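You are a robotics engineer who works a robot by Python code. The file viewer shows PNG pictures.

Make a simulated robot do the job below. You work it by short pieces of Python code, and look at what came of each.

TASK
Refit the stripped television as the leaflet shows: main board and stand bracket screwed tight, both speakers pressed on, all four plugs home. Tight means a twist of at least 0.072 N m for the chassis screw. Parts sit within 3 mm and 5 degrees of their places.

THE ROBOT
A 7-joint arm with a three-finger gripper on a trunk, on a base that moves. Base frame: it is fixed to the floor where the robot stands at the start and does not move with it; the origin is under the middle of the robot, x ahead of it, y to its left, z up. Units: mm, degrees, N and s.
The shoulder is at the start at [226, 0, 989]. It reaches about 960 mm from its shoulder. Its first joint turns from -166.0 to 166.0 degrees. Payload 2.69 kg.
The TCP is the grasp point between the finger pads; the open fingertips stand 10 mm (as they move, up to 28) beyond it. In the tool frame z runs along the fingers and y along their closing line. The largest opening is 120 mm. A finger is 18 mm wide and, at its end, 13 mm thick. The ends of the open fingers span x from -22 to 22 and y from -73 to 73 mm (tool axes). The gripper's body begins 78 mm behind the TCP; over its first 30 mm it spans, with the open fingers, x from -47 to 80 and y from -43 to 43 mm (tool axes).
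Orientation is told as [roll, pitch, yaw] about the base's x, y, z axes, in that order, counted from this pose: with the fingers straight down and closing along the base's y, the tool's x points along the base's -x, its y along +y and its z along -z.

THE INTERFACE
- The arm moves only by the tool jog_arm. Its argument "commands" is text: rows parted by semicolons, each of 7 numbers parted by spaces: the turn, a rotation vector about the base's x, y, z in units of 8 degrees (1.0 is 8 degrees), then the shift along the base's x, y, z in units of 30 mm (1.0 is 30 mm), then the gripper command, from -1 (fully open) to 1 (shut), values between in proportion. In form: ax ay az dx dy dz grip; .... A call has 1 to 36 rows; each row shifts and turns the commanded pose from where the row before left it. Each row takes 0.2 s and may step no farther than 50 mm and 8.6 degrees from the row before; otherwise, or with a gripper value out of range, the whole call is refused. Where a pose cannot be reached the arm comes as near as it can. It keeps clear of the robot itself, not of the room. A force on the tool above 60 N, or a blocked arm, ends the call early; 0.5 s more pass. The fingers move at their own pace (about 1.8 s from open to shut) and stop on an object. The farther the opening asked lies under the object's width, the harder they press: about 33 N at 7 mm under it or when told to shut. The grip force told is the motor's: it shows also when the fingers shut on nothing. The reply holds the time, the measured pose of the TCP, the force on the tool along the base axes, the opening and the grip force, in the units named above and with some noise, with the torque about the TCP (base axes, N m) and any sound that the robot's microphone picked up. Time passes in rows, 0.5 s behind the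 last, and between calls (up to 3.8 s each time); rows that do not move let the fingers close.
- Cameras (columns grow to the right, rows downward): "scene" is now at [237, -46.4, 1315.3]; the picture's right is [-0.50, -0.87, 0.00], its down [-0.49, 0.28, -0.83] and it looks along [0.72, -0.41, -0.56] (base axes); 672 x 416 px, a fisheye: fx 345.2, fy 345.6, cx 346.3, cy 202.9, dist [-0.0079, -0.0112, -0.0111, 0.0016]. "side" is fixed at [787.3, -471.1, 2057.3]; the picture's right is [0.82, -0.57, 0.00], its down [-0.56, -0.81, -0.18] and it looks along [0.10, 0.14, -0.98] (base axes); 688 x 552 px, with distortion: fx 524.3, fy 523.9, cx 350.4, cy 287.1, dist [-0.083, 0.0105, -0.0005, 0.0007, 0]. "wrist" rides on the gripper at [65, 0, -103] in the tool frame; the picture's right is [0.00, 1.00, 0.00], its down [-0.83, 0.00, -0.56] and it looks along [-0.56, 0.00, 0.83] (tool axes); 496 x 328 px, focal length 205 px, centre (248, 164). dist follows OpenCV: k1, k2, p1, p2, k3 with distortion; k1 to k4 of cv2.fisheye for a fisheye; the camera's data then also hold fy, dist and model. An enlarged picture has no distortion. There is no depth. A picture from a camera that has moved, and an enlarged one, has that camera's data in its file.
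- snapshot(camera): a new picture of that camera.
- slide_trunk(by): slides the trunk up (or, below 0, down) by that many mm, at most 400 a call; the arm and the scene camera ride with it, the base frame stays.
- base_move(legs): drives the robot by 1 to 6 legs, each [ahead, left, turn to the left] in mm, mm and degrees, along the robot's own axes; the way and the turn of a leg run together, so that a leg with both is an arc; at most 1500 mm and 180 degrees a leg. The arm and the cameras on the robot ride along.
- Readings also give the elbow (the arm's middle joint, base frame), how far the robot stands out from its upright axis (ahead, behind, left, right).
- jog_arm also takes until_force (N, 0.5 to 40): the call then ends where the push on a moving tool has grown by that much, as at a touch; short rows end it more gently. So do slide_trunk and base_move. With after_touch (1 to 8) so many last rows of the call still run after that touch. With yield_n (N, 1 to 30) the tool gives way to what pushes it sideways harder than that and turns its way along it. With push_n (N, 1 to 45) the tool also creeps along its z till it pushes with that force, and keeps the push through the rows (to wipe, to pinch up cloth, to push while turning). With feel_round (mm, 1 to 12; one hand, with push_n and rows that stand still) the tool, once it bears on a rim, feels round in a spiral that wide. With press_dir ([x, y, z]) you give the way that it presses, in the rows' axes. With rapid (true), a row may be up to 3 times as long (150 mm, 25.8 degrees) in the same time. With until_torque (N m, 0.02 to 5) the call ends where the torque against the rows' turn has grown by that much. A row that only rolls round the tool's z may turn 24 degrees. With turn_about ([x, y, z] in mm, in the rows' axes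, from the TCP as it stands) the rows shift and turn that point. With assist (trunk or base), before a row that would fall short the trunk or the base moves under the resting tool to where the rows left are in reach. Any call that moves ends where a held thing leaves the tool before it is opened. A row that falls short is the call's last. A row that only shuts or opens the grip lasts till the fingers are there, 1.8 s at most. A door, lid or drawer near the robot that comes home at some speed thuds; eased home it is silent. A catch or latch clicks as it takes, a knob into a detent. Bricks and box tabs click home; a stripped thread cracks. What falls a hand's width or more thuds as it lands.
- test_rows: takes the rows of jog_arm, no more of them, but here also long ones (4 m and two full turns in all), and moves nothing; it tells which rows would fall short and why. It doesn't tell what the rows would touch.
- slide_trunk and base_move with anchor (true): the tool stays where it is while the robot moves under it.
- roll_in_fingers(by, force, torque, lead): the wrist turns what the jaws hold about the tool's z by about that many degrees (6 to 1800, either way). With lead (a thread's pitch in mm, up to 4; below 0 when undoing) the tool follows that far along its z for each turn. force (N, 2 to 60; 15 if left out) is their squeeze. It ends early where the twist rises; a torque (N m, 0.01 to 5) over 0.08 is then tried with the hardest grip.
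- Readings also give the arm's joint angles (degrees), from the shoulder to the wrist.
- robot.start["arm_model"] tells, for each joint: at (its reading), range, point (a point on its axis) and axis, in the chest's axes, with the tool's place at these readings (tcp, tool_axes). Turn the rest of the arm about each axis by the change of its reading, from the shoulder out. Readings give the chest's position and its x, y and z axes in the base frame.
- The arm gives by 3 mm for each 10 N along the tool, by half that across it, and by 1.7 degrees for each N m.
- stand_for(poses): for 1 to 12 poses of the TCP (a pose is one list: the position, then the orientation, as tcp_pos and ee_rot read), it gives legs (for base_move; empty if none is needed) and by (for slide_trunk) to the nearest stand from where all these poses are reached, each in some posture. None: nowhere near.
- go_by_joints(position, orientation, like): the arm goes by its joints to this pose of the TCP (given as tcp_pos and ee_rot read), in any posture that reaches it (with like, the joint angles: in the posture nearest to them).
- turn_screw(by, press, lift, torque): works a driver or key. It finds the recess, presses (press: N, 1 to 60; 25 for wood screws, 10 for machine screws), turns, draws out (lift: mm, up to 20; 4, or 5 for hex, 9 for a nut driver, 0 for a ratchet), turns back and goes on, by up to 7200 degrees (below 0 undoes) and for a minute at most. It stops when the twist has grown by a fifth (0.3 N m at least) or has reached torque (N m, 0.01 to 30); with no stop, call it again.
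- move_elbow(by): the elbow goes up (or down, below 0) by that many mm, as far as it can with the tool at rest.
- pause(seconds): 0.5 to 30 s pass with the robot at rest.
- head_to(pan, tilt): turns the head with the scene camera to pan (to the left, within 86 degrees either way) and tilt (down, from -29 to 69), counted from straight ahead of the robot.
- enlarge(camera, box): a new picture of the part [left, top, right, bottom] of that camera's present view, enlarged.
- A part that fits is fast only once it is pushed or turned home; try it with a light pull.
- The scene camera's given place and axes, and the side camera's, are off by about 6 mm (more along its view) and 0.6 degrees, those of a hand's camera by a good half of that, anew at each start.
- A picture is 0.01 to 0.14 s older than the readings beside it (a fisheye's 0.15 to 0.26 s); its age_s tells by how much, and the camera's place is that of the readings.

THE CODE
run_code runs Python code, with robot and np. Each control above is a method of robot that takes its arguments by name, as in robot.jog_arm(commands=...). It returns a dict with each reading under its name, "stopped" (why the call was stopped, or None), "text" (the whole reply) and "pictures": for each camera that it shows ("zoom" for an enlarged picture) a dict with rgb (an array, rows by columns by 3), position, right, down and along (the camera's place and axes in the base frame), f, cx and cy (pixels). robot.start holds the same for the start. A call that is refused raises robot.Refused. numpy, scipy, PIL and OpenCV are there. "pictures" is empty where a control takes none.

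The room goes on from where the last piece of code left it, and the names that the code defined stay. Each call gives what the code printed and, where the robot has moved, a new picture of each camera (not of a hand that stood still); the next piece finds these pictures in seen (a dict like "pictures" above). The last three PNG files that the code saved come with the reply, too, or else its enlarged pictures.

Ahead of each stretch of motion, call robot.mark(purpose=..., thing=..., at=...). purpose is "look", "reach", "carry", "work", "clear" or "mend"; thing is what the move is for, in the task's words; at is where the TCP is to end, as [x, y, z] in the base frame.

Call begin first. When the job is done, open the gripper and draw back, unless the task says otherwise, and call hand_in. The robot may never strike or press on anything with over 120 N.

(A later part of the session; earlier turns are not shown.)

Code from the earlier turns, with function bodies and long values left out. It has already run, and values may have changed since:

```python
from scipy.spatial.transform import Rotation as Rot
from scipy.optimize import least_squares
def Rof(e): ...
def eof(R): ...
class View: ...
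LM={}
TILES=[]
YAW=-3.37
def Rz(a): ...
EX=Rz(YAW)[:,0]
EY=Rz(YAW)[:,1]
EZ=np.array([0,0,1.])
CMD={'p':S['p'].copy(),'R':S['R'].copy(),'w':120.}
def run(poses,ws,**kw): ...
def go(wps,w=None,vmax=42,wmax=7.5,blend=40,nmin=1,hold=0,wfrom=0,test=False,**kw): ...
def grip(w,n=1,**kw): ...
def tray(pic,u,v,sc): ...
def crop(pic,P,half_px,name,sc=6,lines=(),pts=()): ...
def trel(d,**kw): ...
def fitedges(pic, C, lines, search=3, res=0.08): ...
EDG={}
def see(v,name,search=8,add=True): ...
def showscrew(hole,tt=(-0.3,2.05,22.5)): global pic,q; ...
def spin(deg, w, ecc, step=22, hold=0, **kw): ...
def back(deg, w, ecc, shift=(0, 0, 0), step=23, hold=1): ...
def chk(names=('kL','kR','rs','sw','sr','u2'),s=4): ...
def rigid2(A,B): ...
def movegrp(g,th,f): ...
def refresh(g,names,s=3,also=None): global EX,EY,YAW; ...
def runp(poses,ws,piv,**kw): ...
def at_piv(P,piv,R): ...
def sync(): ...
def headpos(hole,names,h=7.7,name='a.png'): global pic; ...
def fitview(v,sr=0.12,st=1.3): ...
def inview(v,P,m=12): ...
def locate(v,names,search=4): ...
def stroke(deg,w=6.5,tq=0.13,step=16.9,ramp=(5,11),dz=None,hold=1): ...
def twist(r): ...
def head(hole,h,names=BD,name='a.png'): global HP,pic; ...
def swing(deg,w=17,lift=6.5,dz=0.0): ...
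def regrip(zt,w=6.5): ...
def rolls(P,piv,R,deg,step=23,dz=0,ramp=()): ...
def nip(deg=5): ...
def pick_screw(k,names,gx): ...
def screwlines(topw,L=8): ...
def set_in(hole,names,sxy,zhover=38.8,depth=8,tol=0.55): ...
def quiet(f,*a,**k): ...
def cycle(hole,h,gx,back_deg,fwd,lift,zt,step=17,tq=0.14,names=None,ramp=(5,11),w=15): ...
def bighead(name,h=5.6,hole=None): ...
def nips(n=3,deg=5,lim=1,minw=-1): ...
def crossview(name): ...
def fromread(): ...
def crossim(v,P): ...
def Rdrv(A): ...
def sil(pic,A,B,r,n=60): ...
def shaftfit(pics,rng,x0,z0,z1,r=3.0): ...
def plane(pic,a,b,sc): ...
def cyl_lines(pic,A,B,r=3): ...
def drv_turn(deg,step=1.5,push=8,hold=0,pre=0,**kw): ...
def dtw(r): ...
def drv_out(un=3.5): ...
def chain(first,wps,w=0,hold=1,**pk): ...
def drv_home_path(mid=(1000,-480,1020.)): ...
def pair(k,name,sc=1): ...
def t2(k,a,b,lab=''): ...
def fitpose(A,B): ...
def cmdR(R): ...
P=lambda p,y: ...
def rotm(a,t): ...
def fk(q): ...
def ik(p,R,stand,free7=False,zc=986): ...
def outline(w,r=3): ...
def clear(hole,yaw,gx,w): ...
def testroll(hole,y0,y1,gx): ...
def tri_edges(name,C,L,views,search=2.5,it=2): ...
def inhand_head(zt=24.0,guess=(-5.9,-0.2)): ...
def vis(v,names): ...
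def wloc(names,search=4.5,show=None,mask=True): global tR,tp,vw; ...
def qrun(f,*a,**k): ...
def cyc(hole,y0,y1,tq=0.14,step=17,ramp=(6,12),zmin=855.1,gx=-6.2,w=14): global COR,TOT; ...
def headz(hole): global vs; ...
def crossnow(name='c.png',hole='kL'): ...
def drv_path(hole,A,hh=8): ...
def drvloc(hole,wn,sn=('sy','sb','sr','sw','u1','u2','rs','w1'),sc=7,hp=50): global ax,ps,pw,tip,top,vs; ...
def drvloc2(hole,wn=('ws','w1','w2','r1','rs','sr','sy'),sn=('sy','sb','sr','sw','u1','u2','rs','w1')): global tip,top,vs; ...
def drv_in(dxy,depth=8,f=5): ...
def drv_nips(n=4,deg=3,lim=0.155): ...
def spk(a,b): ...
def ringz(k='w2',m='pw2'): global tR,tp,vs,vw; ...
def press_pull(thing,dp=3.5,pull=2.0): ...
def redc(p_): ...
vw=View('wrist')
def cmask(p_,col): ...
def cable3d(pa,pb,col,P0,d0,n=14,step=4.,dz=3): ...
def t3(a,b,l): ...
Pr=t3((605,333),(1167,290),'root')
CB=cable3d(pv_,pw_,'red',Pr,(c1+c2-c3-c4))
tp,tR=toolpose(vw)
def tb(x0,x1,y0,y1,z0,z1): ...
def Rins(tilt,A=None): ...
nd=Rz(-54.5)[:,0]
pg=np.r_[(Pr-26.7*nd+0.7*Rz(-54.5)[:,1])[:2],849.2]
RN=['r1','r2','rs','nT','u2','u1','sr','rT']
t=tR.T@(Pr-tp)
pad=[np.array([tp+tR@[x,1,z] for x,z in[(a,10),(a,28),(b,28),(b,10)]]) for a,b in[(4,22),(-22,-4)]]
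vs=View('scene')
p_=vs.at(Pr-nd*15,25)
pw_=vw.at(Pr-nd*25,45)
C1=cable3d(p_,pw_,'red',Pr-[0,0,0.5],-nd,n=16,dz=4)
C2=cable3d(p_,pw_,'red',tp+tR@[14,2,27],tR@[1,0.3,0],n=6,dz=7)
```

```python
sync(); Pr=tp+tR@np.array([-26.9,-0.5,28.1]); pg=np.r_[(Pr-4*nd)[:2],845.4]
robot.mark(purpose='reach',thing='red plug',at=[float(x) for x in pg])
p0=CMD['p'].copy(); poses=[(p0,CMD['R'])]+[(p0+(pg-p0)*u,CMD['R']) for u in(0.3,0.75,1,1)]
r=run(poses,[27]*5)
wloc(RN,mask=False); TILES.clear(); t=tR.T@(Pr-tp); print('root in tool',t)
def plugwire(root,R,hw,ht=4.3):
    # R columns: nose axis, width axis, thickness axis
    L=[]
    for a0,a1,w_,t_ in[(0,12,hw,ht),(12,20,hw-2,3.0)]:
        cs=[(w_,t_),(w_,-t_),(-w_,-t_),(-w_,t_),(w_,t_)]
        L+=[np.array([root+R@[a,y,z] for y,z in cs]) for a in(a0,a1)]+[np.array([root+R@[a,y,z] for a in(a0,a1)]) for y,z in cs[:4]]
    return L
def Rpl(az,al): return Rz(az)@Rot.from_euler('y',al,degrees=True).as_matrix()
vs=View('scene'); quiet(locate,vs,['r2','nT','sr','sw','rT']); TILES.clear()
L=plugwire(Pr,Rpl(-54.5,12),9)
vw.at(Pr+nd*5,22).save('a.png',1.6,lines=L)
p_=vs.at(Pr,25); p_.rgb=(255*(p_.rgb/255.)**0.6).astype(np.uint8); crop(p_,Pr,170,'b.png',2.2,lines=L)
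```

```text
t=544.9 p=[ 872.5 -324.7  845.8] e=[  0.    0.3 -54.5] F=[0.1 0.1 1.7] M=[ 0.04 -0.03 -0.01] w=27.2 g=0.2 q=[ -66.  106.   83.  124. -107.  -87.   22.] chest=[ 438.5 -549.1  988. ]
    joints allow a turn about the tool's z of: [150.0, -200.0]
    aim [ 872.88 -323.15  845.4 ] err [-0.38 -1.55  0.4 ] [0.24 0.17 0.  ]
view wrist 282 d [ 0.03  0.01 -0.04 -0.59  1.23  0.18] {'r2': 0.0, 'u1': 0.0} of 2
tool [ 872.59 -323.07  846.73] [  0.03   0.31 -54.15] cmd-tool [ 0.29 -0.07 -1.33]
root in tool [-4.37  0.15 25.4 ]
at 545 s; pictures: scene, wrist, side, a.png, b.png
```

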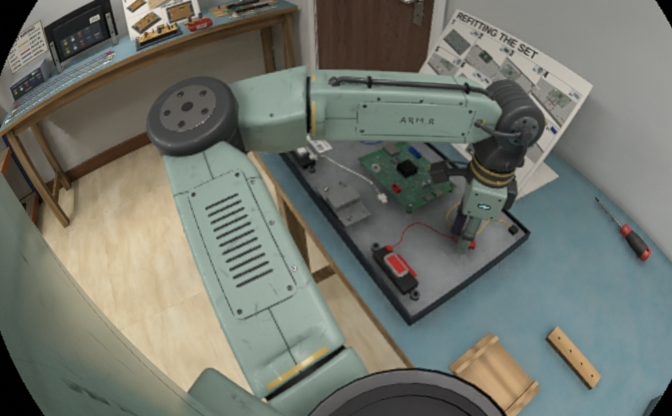

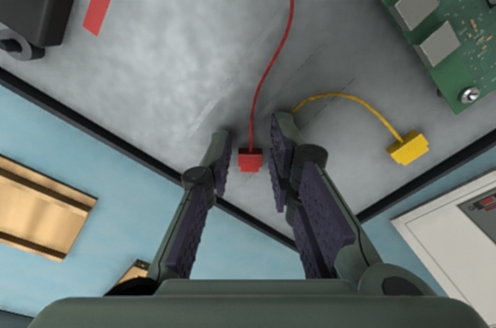

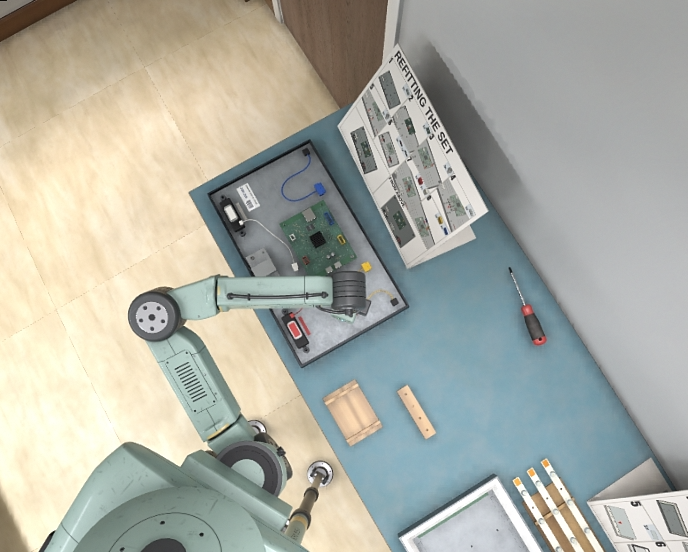

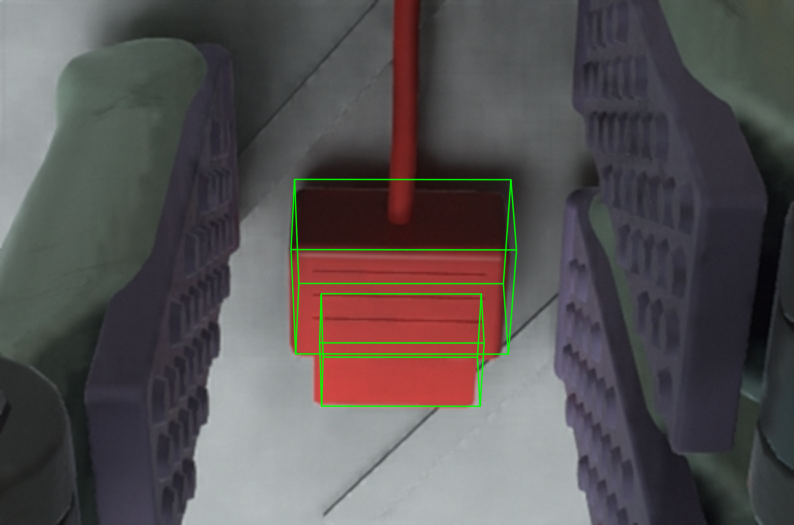

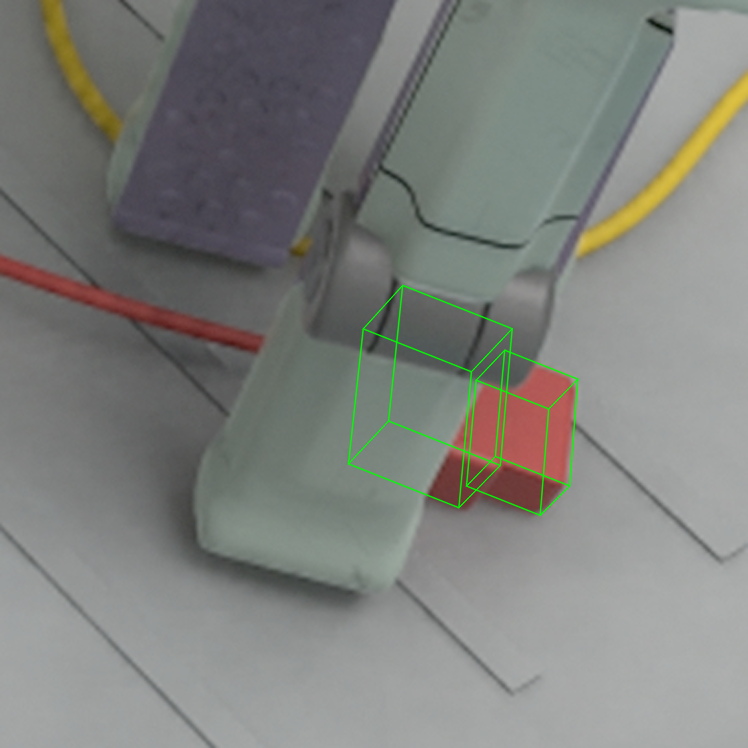

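```python
import inspect
from PIL import Image
r=robot.snapshot(camera='wrist'); Image.fromarray(r['pictures']['wrist']['rgb']).resize((1240,820),Image.BICUBIC).save('w.png')
r=robot.snapshot(camera='scene'); Image.fromarray(r['pictures']['scene']['rgb']).resize((1344,832),Image.BICUBIC).save('s.png')
r=robot.snapshot(camera='side'); Image.fromarray(r['pictures']['side']['rgb']).resize((1376,1104),Image.BICUBIC).save('d.png')
print(r['text'])
```

```text
taken
at 545 s; pictures: w.png, s.png, d.png
```

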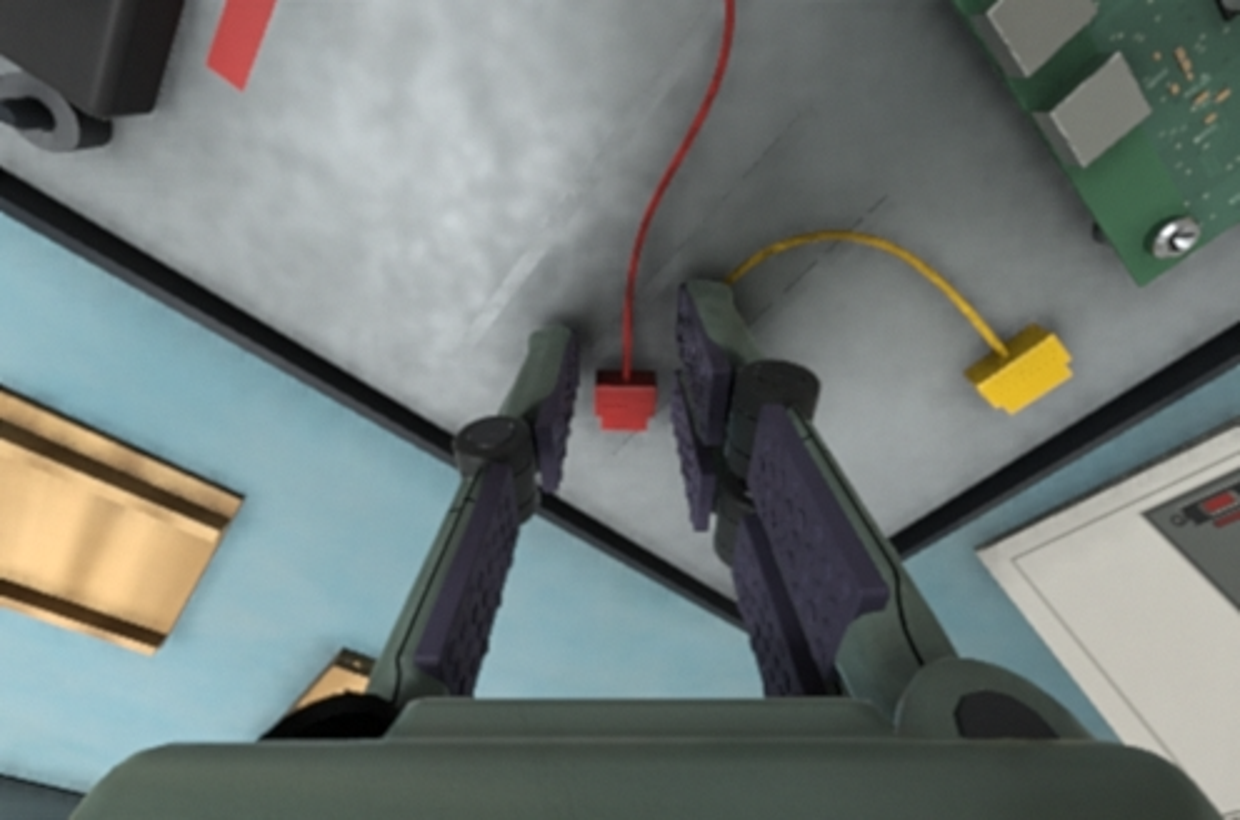

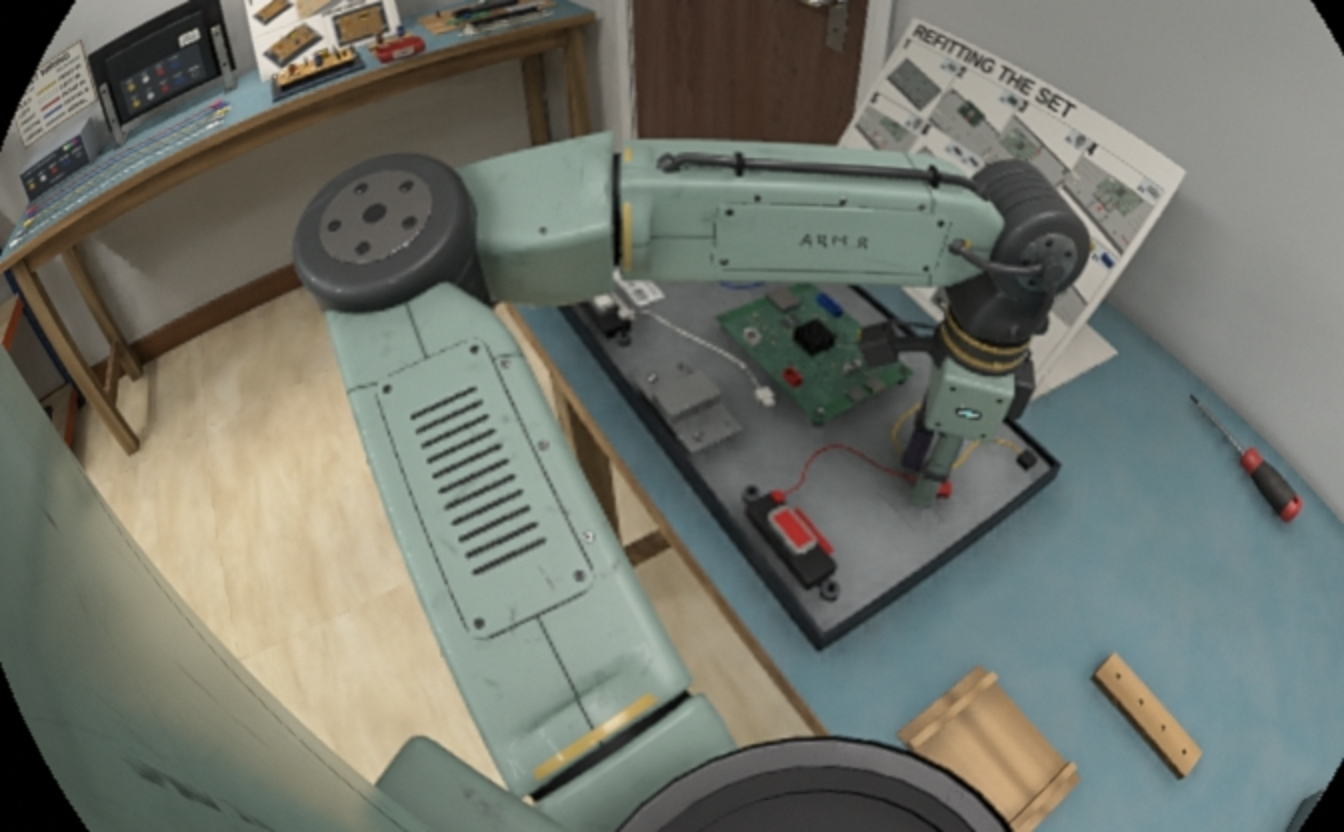

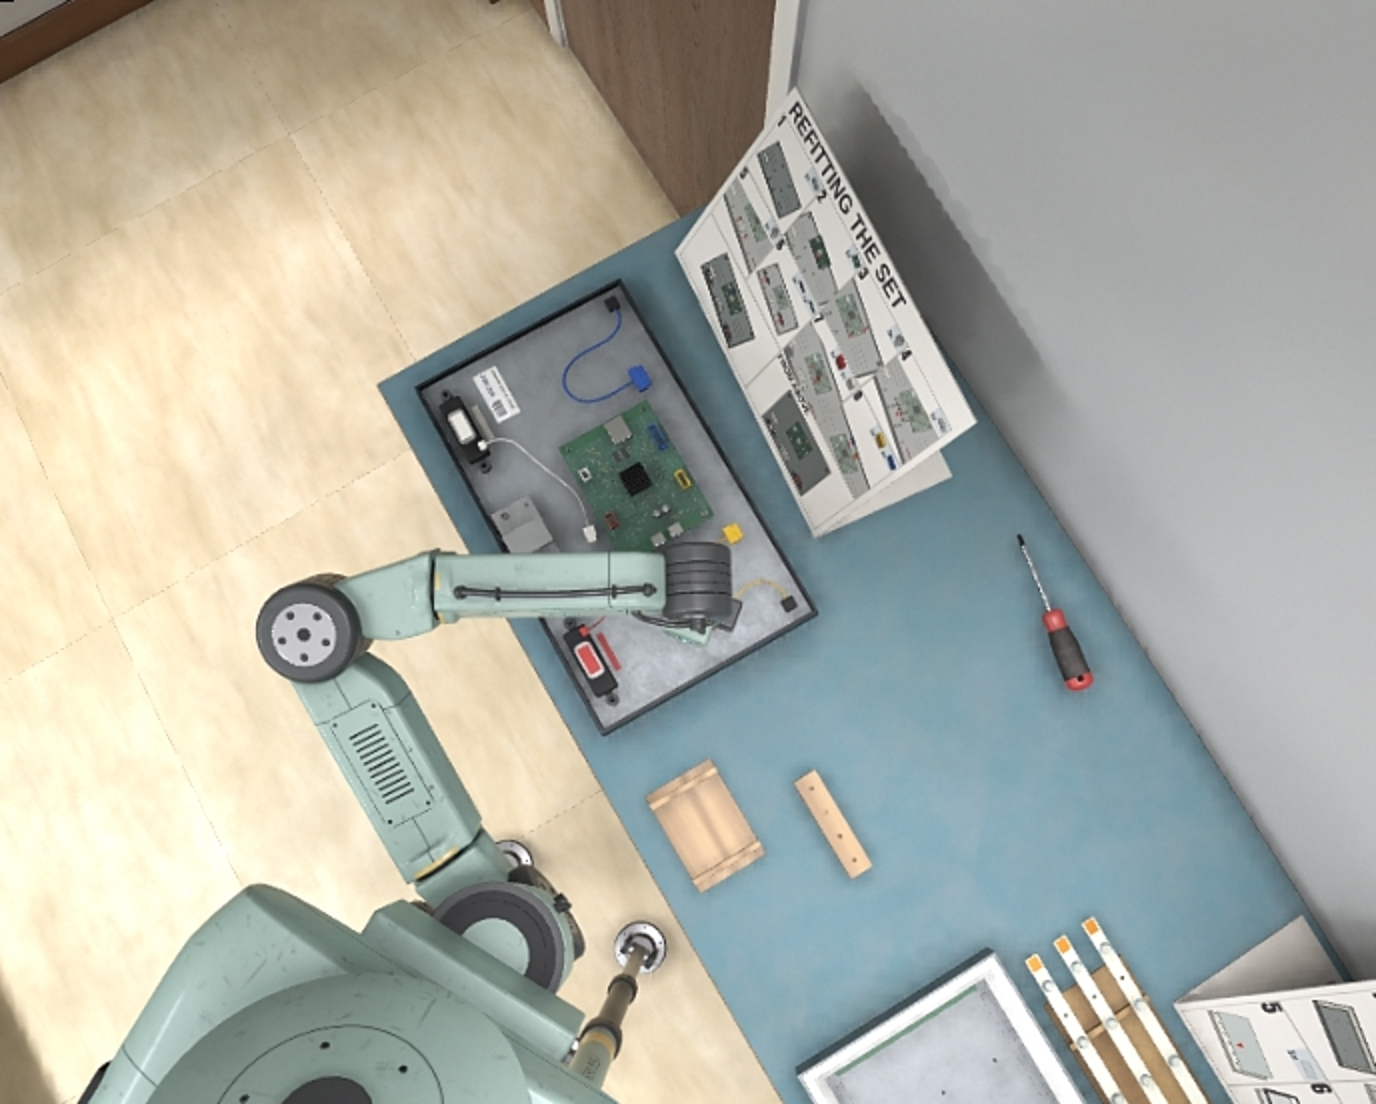

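```python
p=CMD['p']+nd*0.8
r=run([(p,CMD['R'])]*3,[27,14.5,14.5])
print(r['text'])
wloc(['u1','u2','r2'],mask=False)
z=vw.at(tp+tR@np.array([-8,0,24]),32)
z.save('z.png',2)
```

```text
t=546.5 p=[ 872.6 -324.8  845.5] e=[ -0.4   0.  -54.4] F=[-0.6 -0.5  0.3] M=[0.02 0.   0.02] w=18.5 g=13.5 q=[ -66.  106.   83.  124. -107.  -87.   22.] chest=[ 438.6 -549.1  987.9]
    mean force: [0.51, 0.11, 1.54] | joints allow a turn about the tool's z of: [150.0, -200.0]
    aim [ 873.35 -323.8   845.4 ] err [-0.75 -1.    0.1 ] [-0.23  0.33  0.1 ]
time: 546.5
tcp_pos: [872.6, -324.8, 845.5]
ee_rot: [-0.4, 0.0, -54.4]
wrist_force: [-0.6, -0.5, 0.3]
mean force: [0.51, 0.11, 1.54]
ft_torque: [0.02, 0.0, 0.02]
gripper_width: 18.5
grasp_force: 13.5
joint angles: [-66.5, 105.7, 82.8, 123.7, -107.2, -87.4, 22.0]
elbow: [550.5, -161.2, 1090.1]
joints allow a turn about the tool's z of: [150.0, -200.0]
trunk travel left (down, up): [-565.0, 49.0]
robot x, y, heading: [325.4, -605.0, 25.4]
stands out: [666.0, 306.0, 375.0, 306.0]
chest position: [438.6, -549.1, 987.9]
chest axes: [[0.9032, 0.4292, 0.0], [-0.4292, 0.9032, 0.0], [0.0, 0.0, 1.0]]
head pan, tilt: [27.9, 48.0]
view wrist 284 d [-0.    0.03  0.22 -0.95  0.14 -0.6 ] {'u1': 0.01} of 1
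tool [ 873.84 -323.17  845.54] [ -0.32   0.05 -54.1 ] cmd-tool [-0.49 -0.63 -0.14]
at 547 s; pictures: scene, wrist, side, z.png
```

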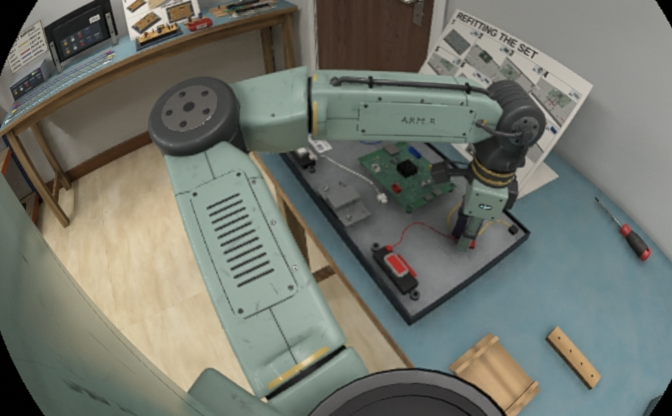

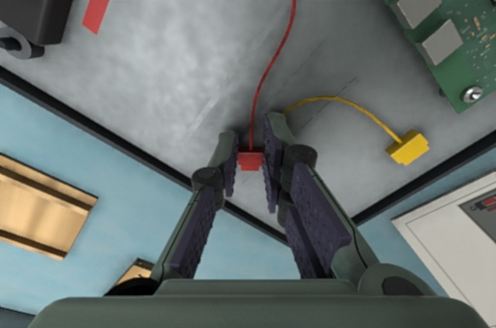

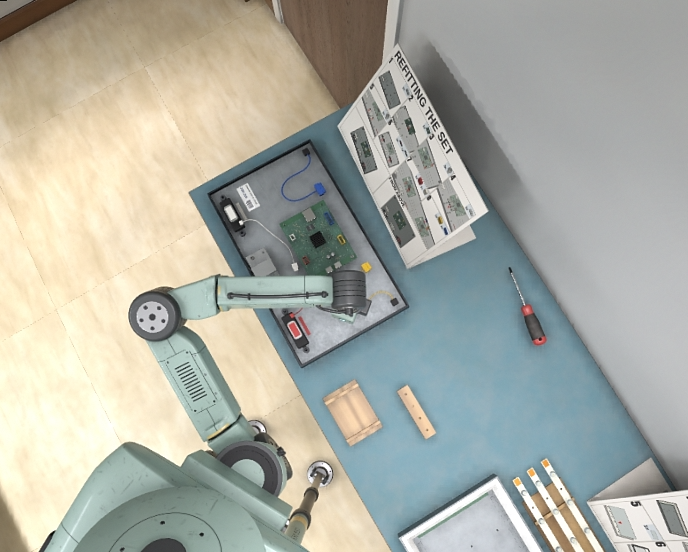

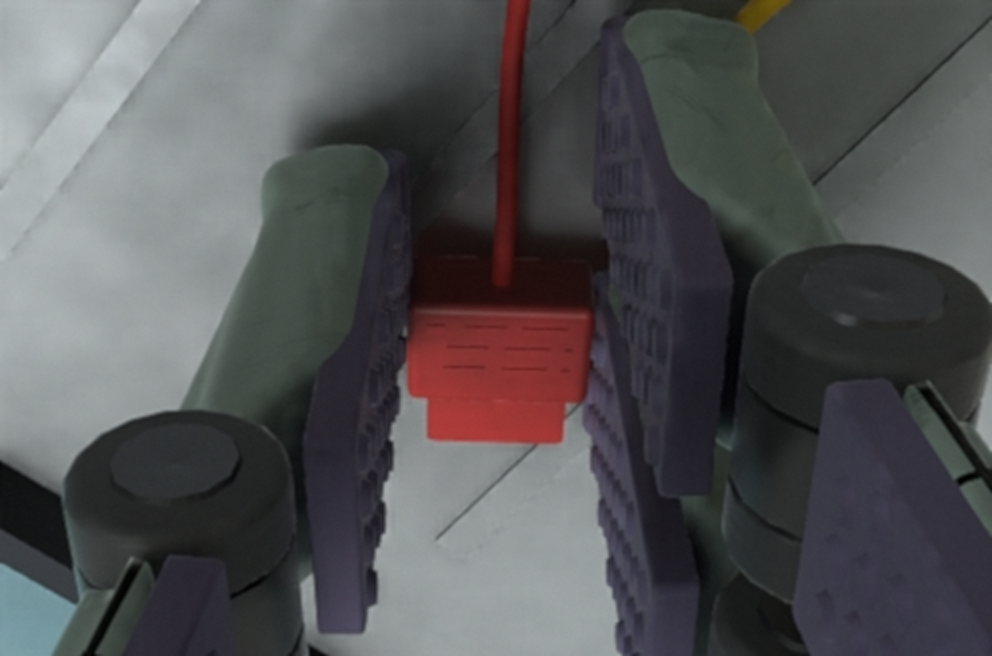

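```python
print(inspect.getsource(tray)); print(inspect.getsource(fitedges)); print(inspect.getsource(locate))
def Rpt(al,tw=0,ro=0):
    # plug axes in the tool frame: columns nose, width(+y), top
    B=np.array([[-1,0,0],[0,1,0],[0,0,-1.]]).T
    return Rot.from_euler('zx',[tw,ro],degrees=True).as_matrix()@Rot.from_euler('y',al,degrees=True).as_matrix()@B
def fitplug(pic,obs,sc=2,x0=(-4,0,25,12,0,0),prior=(0,0,0,0,0,0)):
    rays=[tray(pic,u,v,sc) for _,(u,v) in obs]
    def res(x):
        R=Rpt(*x[3:]); out=[]
        for (q,_),(o,d) in zip(obs,rays):
            P=x[:3]+R@np.array(q,float)-o; d=d/np.linalg.norm(d); out+=list(P-d*(P@d))
        return np.r_[out,(x-np.array(x0))*np.array(prior)]
    s=least_squares(res,np.array(x0,float)); print('plug root',s.x[:3],'al,tw,ro',s.x[3:],'rms',np.sqrt(2*s.cost/len(obs)).round(2)); return s.x
h=9
obs=[((0,-h,4.3),(410,309)),((0,h,4.3),(595,310)),((0,-h,-4.3),(415,255)),((0,h,-4.3),(593,257)),((12,-h,4.3),(407,399)),((12,h,4.3),(587,402)),((20,-h+2,3),(427,441)),((20,h-2,3),(563,444))]
xp=fitplug(z,obs)
print(Rpt(12))
for k in ['u1','u2','sr']: print(k,LM[k])
print(YAW,EX,EY)
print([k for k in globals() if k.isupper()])
```

```text
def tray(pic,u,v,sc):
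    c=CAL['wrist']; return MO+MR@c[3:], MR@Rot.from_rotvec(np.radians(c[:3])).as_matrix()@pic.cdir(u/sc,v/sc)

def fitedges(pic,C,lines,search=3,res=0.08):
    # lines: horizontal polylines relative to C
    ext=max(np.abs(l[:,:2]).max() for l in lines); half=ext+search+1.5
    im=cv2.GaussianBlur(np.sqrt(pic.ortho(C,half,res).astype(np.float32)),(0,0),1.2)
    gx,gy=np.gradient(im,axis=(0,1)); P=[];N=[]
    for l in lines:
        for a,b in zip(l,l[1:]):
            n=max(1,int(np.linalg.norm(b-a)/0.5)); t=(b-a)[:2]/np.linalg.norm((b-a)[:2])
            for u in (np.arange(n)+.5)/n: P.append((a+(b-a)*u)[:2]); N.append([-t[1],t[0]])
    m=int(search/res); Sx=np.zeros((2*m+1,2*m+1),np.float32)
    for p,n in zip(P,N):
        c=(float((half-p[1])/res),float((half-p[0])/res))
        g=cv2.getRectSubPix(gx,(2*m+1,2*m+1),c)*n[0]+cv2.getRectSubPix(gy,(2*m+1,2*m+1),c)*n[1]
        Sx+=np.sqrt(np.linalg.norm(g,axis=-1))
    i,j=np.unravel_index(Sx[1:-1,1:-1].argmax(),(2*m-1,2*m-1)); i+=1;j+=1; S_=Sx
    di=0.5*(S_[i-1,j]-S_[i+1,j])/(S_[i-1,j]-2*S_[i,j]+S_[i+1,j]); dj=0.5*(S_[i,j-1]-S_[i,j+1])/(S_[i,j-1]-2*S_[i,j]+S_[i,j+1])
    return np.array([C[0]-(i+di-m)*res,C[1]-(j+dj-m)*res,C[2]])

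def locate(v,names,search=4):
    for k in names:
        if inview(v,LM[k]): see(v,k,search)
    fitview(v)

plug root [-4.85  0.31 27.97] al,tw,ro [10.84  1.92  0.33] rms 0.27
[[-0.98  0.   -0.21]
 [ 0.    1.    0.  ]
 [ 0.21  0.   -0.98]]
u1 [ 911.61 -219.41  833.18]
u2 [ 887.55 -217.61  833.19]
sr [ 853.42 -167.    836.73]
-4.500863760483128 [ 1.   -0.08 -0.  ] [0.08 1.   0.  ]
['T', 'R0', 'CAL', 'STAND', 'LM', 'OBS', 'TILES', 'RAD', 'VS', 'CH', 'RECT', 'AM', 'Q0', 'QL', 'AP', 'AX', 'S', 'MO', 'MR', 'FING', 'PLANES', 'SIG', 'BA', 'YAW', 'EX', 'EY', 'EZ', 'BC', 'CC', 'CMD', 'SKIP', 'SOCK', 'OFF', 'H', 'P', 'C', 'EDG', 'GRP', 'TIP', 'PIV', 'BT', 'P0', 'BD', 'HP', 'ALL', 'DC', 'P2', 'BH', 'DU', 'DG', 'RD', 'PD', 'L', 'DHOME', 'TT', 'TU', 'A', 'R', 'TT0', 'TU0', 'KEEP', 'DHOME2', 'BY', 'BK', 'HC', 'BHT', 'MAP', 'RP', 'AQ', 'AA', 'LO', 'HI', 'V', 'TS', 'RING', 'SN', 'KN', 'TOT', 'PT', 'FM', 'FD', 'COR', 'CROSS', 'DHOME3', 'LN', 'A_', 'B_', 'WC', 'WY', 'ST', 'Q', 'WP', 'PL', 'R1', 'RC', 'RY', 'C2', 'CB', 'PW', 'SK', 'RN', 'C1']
at 547 s; pictures: none, as the robot has not moved
```

```python
for k in ['sr','sw','sy','sb']:
    print(k,[ (np.round(np.abs(l@EX).max(),2),np.round(np.abs(l@EY).max(),2)) for l in EDG[k]] if k in EDG else None)
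for h in (9,8.85,8.7):
    obs=[((0,-h,4.3),(410,309)),((0,h,4.3),(595,310)),((0,-h,-4.3),(415,255)),((0,h,-4.3),(593,257)),((12,-h,4.3),(407,399)),((12,h,4.3),(587,402)),((20,-h+2,3),(427,441)),((20,h-2,3),(563,444))]
    xp=fitplug(z,obs,x0=(-4,0,24.6,12,0,0),prior=(0,0,0.3,0,0,0))
def Rl(lam,yaw=None): return Rz(YAW if yaw is None else yaw)@Rot.from_euler('y',lam,degrees=True).as_matrix()@Rof([0,0,0])
pv=np.array([-6.3,0,23.7])
e0=xp[:3]+Rpt(*xp[3:])@[20,0,3]; print(e0)
E=LM['sr']-EX*5+EY*3-EZ*3
pre=at_piv(E-EX*5,e0,Rl(35)); print(pre[0],eof(pre[1]))
wps=[(CMD['p']+EZ*30,CMD['R']),(pre[0]+EZ*16-EX*2,pre[1]),pre]
go(wps,test=True)
st=(325.4,-605,25.4)
for lam in(0,20,25,30,35): print(lam,ik(*at_piv(E,e0,Rl(lam)),st))
```

```text
sr [(np.float64(5.2), np.float64(9.18)), (np.float64(4.24), np.float64(8.22))]
sw [(np.float64(5.19), np.float64(7.18)), (np.float64(4.23), np.float64(6.22))]
sy [(np.float64(5.21), np.float64(11.18)), (np.float64(4.25), np.float64(10.22))]
sb [(np.float64(5.23), np.float64(16.18)), (np.float64(4.28), np.float64(15.22))]
plug root [-3.52  0.29 25.68] al,tw,ro [11.97  1.94  0.43] rms 0.33
plug root [-3.18  0.28 25.13] al,tw,ro [12.11  1.9   0.33] rms 0.33
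plug root [-2.83  0.27 24.57] al,tw,ro [12.25  1.87  0.24] rms 0.37
[-23.01  -0.4   25.88]
[ 839.72 -162.51  868.12] [ 0.  35.  -4.5]
12 every row is in reach
0 [ -79.58   93.21   75.83  110.47  -98.11 -102.08   -2.25]
20 [ -66.86  107.38   90.15   98.47 -107.64 -107.32   -1.34]
25 [ -62.93  111.15   95.65   95.25 -110.73 -107.85   -0.06]
30 [ -58.68  113.79  100.96   91.97 -113.2  -109.16    1.27]
35 [ -53.79  116.93  107.88   88.65 -116.46 -109.69    3.31]
at 547 s; pictures: scene, wrist, side
```

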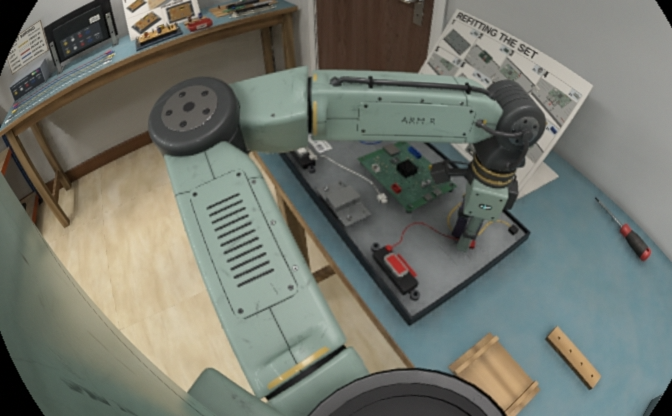

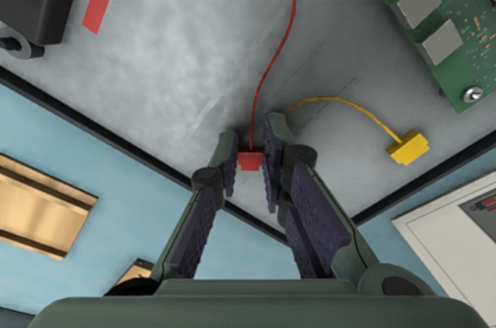

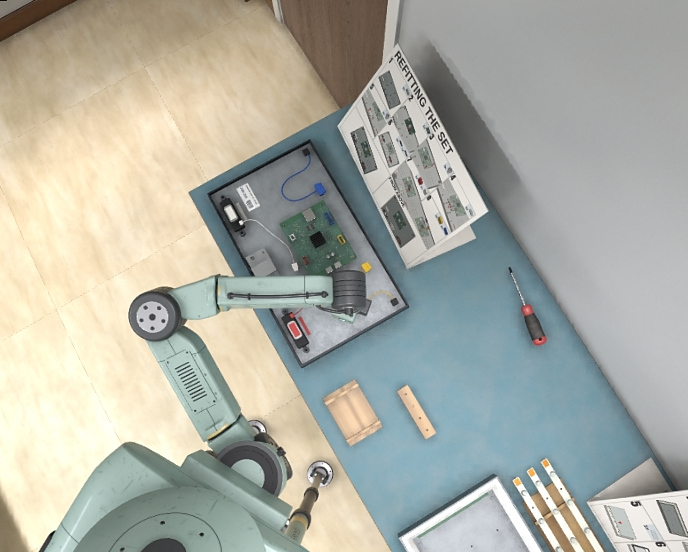

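```python
xp=np.array([-3.2,0.3,24.9,12.1,1.9,0.3]); e0=xp[:3]+Rpt(*xp[3:])@[20,0,3]
E=LM['sr']-EX*5.2+EY*3-EZ*3
pre=at_piv(E-EX*6+EZ*5,e0,Rl(35))
robot.mark(purpose='carry',thing='red plug',at=[float(x) for x in pre[0]])
mid=at_piv(E-EX*14-EY*25+EZ*16,e0,Rl(30,-12))
r=go([(CMD['p']+EZ*30,CMD['R']),mid,pre],vmax=30,blend=25,hold=1)
wloc(['sr','sw','u2','u1','sy','sb'],mask=False)
z=vw.at(tp+tR@np.array([-14,0,24]),32); z.save('z.png',2)
```

```text
t=549.6 p=[ 838.  -165.   874.8] e=[-0.2 35.  -4.3] F=[ 1.3  0.4 -1. ] M=[ 0.02  0.01 -0.01] w=18.5 g=13.0 q=[ -55.  115.  104.   90. -115. -113.    1.] chest=[ 438.6 -549.1  987.5]
    joints allow a turn about the tool's z of: [170.0, -170.0]
    aim [ 838.39 -162.43  873.56] err [-0.39 -2.57  1.24] [-0.16  0.01  0.32]
view wrist 285 d [ 0.01  0.01  0.86 -0.38 -0.27  2.04] {'sr': 0.04, 'sw': 0.04} of 4
tool [ 839.26 -163.75  874.98] [ 0.05 34.97 -3.25] cmd-tool [-0.88  1.32 -1.42]
at 550 s; pictures: scene, wrist, side, z.png
```

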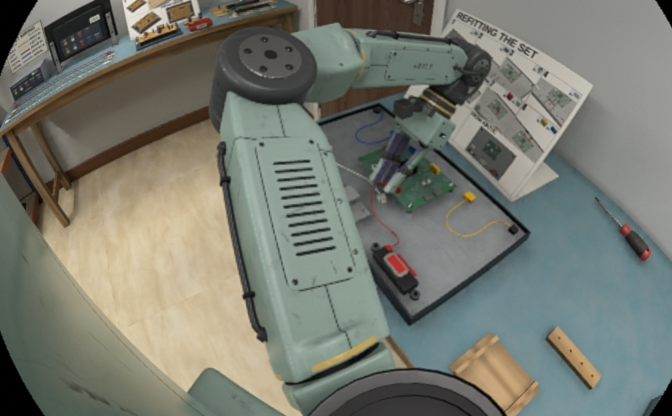

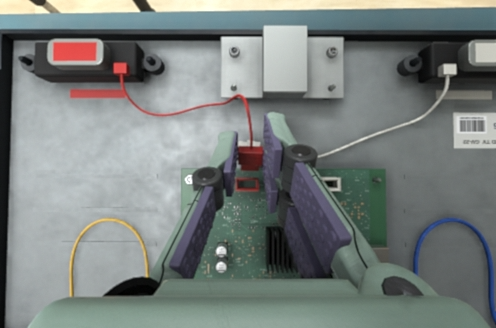

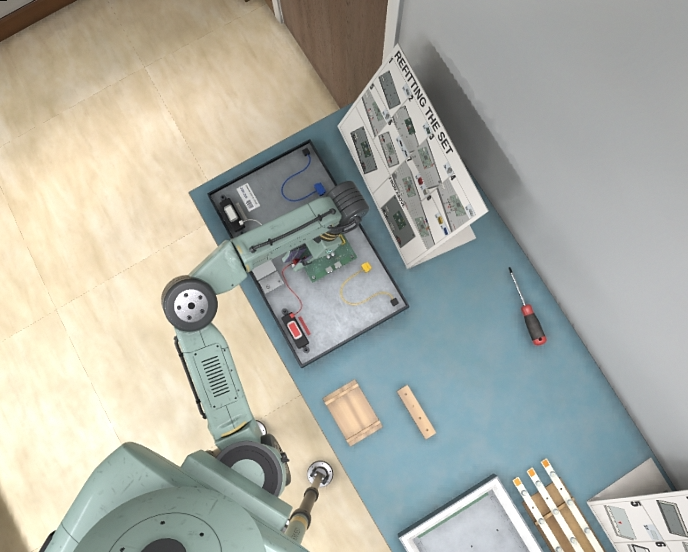

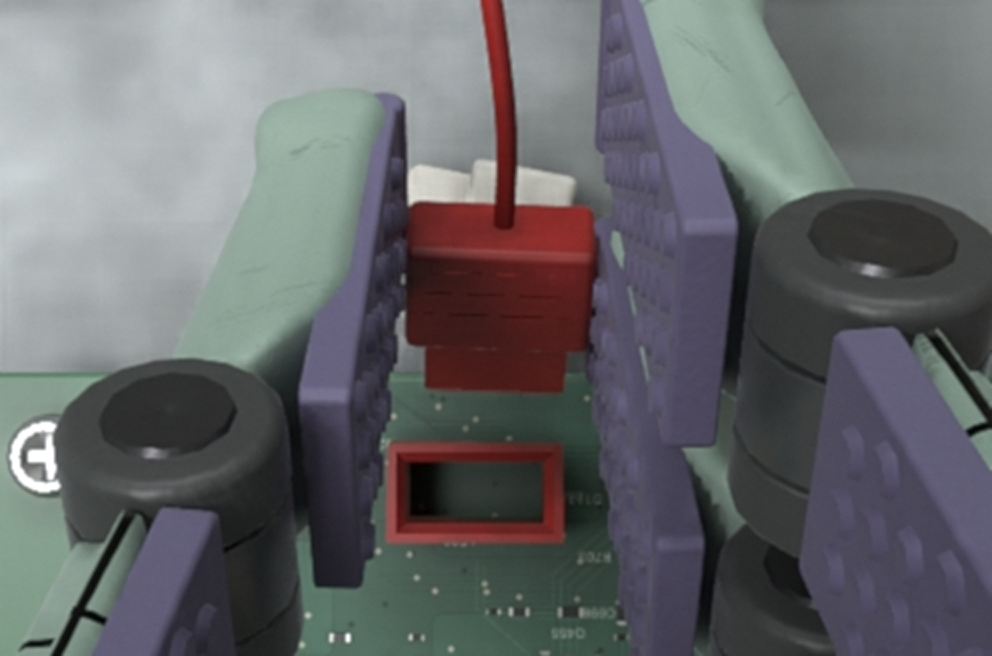

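```python
wloc(['sr','lT','rT','r1','r2','w2'],mask=False)
h=8.85
obs=[((0,-h,4.3),(409,254)),((0,h,4.3),(595,257)),((0,-h,-4.3),(412,202)),((0,h,-4.3),(591,207)),((12,-h,4.3),(407,345)),((12,h,4.3),(588,352)),((20,-h+2,3),(426,389)),((20,h-2,3),(563,393))]
xp=fitplug(z,obs,x0=(-4,0,24.6,12,0,0),prior=(0,0,0.3,0,0,0))
e0=xp[:3]+Rpt(*xp[3:])@[20,0,3]; print(e0,tp+tR@e0,E)
```

```text
view wrist 286 d [ 0.02  0.04  0.02 -0.25 -0.15  2.06] {'sr': 0.01, 'lT': 0.02, 'rT': 0.08, 'r1': 0.26, 'r2': 0.14, 'w2': 0.03} of 6
tool [ 839.33 -163.54  875.  ] [ 0.05 35.   -4.09] cmd-tool [-0.94  1.1  -1.44]
plug root [-3.72  0.19 25.99] al,tw,ro [12.24  1.91 -0.24] rms 0.43
[-23.89  -0.47  27.3 ] [ 843.19 -164.26  838.93] [ 848.47 -163.6   833.73]
at 550 s; pictures: 2634_zoom.png, 2635_zoom.png, 2636_zoom.png
```

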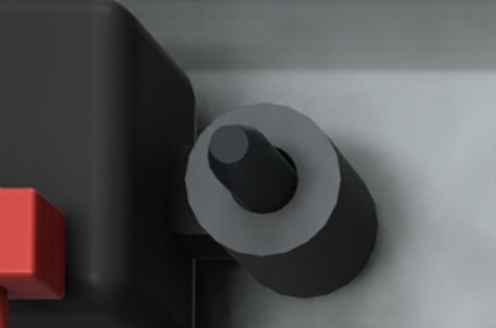

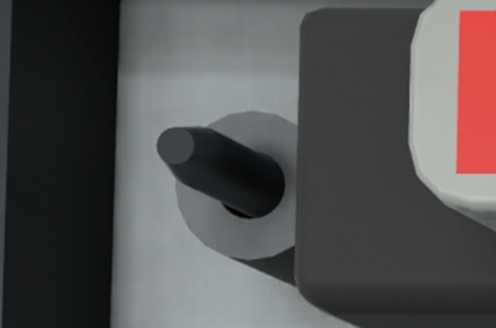

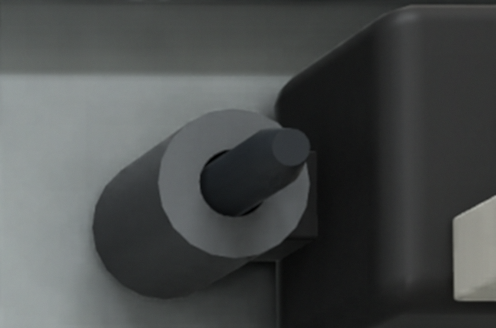

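```python
def plugobs(h,uv):
    Q_=[(0,-h,4.35),(0,h,4.35),(0,-h,-4.35),(0,h,-4.35),(12,-h,4.35),(12,h,4.35),(20,-h+1.5,3),(20,h-1.5,3)]
    return [(q,p) for q,p in zip(Q_,uv) if p is not None]
xp=fitplug(z,plugobs(8.5,[o[1] for o in obs]),x0=(-4,0,24.6,12,0,0),prior=(0,0,0.1,0,0,0))
e0=xp[:3]+Rpt(*xp[3:])@[20,0,3]; al0=xp[3]; print(e0,tp+tR@e0)
def edge(al): return pv+Rot.from_euler('y',al-al0,degrees=True).as_matrix()@(e0-pv)
def arcpose(th,lam,dz=0): return at_piv(E+EZ*dz,edge(th-lam),Rl(lam))
sync()
a0=arcpose(al0+35,35)
poses=[(a0[0]-EX*4.5+EZ*3,a0[1]),(a0[0]-EX*3+EZ*0.3,a0[1]),a0]+[arcpose(al0+35+5*i,35-1.0*i) for i in range(1,6)]
robot.mark(purpose='work',thing='red plug, turn it nose down against its socket',at=[float(x) for x in poses[-1][0]])
r=run(poses,[CMD['w']]*len(poses),until_force=7)
wloc(['sr','lT','rT','r1','w2'],mask=False)
z=vw.at(tp+tR@np.array([-12,0,26]),32); z.save('z.png',2)
```

```text
plug root [-3.64  0.18 25.91] al,tw,ro [12.06  1.87 -0.36] rms 0.45
[-23.81  -0.47  27.16] [ 843.21 -164.25  839.09]
t=551.5 p=[ 843.  -161.6  870.1] e=[-0.2 32.8 -4.5] F=[-2.2  0.5 -0.7] M=[0.   0.06 0.03] w=18.3 g=12.9 q=[ -56.  114.  103.   90. -114. -111.    1.] chest=[ 438.6 -549.1  987.5]
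    joints allow a turn about the tool's z of: [170.0, -170.0] | stopped in row 7: the force on the tool changed by as much as was asked; the commanded pose now lies on the row's line, as far along as the tool got
    aim [ 849.14 -163.19  874.3 ] err [-6.14  1.59 -4.2 ] [0.05 2.8  0.11]
view wrist 287 d [ 0.02 -0.04  0.1   0.85  0.56  0.55] {'sr': 0.05, 'lT': 0.02, 'rT': 0.13, 'r1': 0.13, 'w2': 0.05} of 5
tool [ 844.64 -161.97  870.36] [ 0.   32.69 -4.12] cmd-tool [-1.64  0.37 -0.26]
at 552 s; pictures: scene, wrist, side, z.png
```

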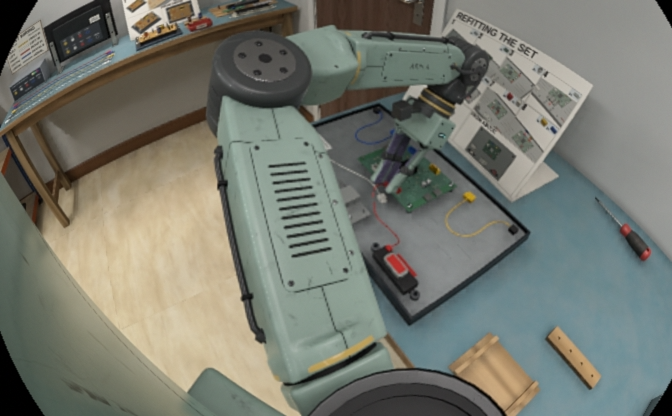

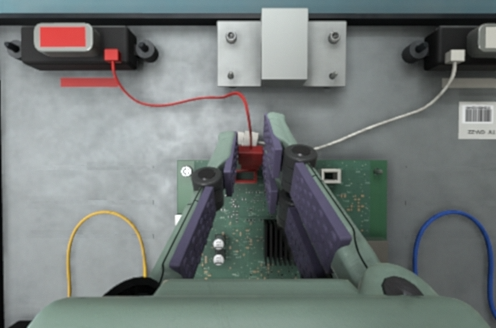

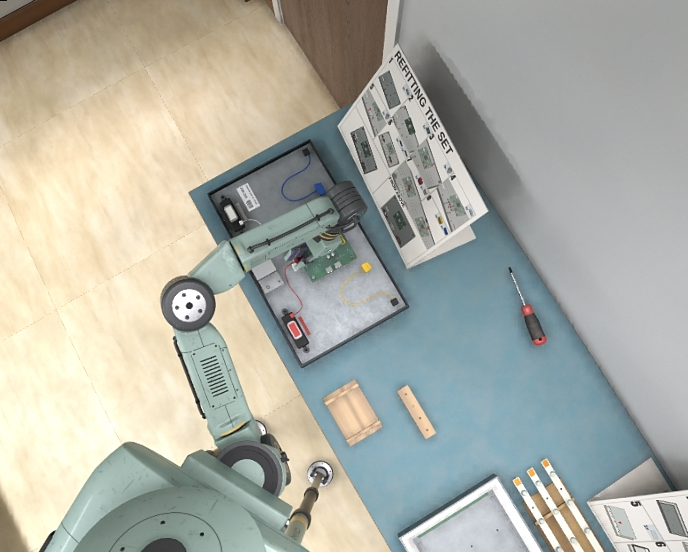

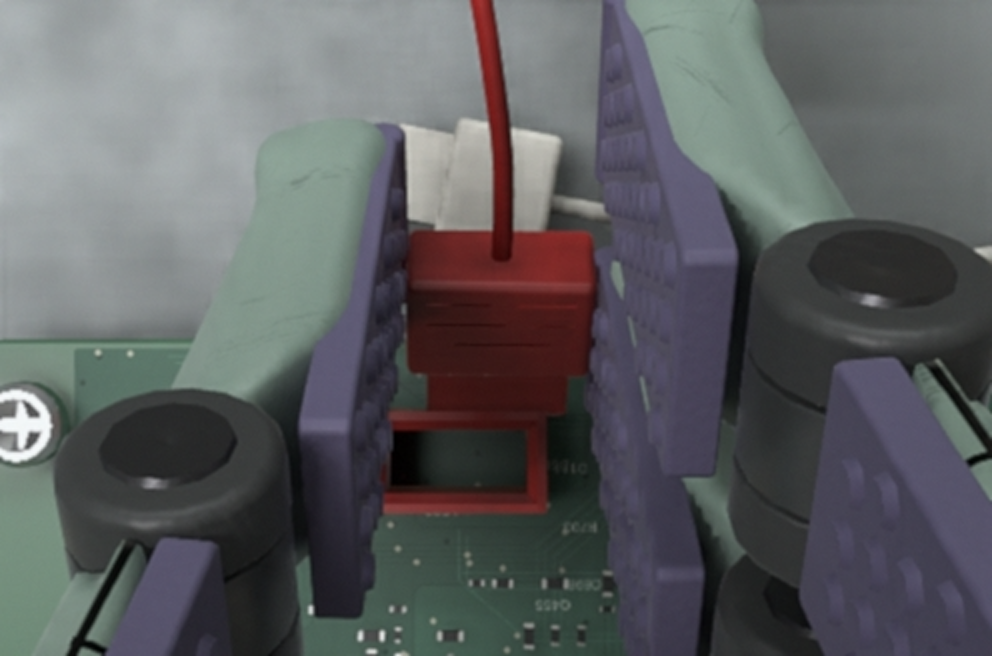

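```python
uv=[(409,287),(596,287),(412,231),(592,232),(409,374),(589,375),(429,414),(566,415)]
x1=fitplug(z,plugobs(8.7,uv),x0=(-4,0,24.6,12,0,0),prior=(0,0,0.1,0,0,0))
x0_=fitplug(z,plugobs(8.7,uv),x0=(-4,0,24.6,12,0,0),prior=(0,0,1,0,0,0))
print(r['text'])
print(tp+tR@(x1[:3]+Rpt(*x1[3:])@[20,0,3]),tp+tR@(x0_[:3]+Rpt(*x0_[3:])@[20,0,3]))
vs=View('scene'); zs=vs.at(LM['sr']+[-8,0,3],30); zs.save('zs.png',2)
```

```text
plug root [-4.44  0.22 27.37] al,tw,ro [14.55  0.99  0.4 ] rms 0.35
plug root [-2.91  0.19 24.73] al,tw,ro [15.76  0.99  0.46] rms 0.41
time: 551.5
tcp_pos: [843.0, -161.6, 870.1]
ee_rot: [-0.2, 32.8, -4.5]
wrist_force: [-2.2, 0.5, -0.7]
ft_torque: [0.0, 0.06, 0.03]
gripper_width: 18.3
grasp_force: 12.9
joint angles: [-55.8, 114.0, 102.9, 89.8, -114.1, -111.1, 1.1]
elbow: [613.1, -182.9, 1125.4]
joints allow a turn about the tool's z of: [170.0, -170.0]
trunk travel left (down, up): [-564.0, 49.0]
robot x, y, heading: [325.5, -605.0, 25.4]
stands out: [830.0, 306.0, 333.0, 306.0]
chest position: [438.6, -549.1, 987.5]
chest axes: [[0.9033, 0.429, 0.0002], [-0.429, 0.9033, -0.0001], [-0.0002, 0.0, 1.0]]
head pan, tilt: [27.9, 48.0]
stopped in row 7: the force on the tool changed by as much as was asked; the commanded pose now lies on the row's line, as far along as the tool got
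[ 849.35 -162.45  832.28] [ 849.22 -162.48  834.99]
at 552 s; pictures: zs.png
```

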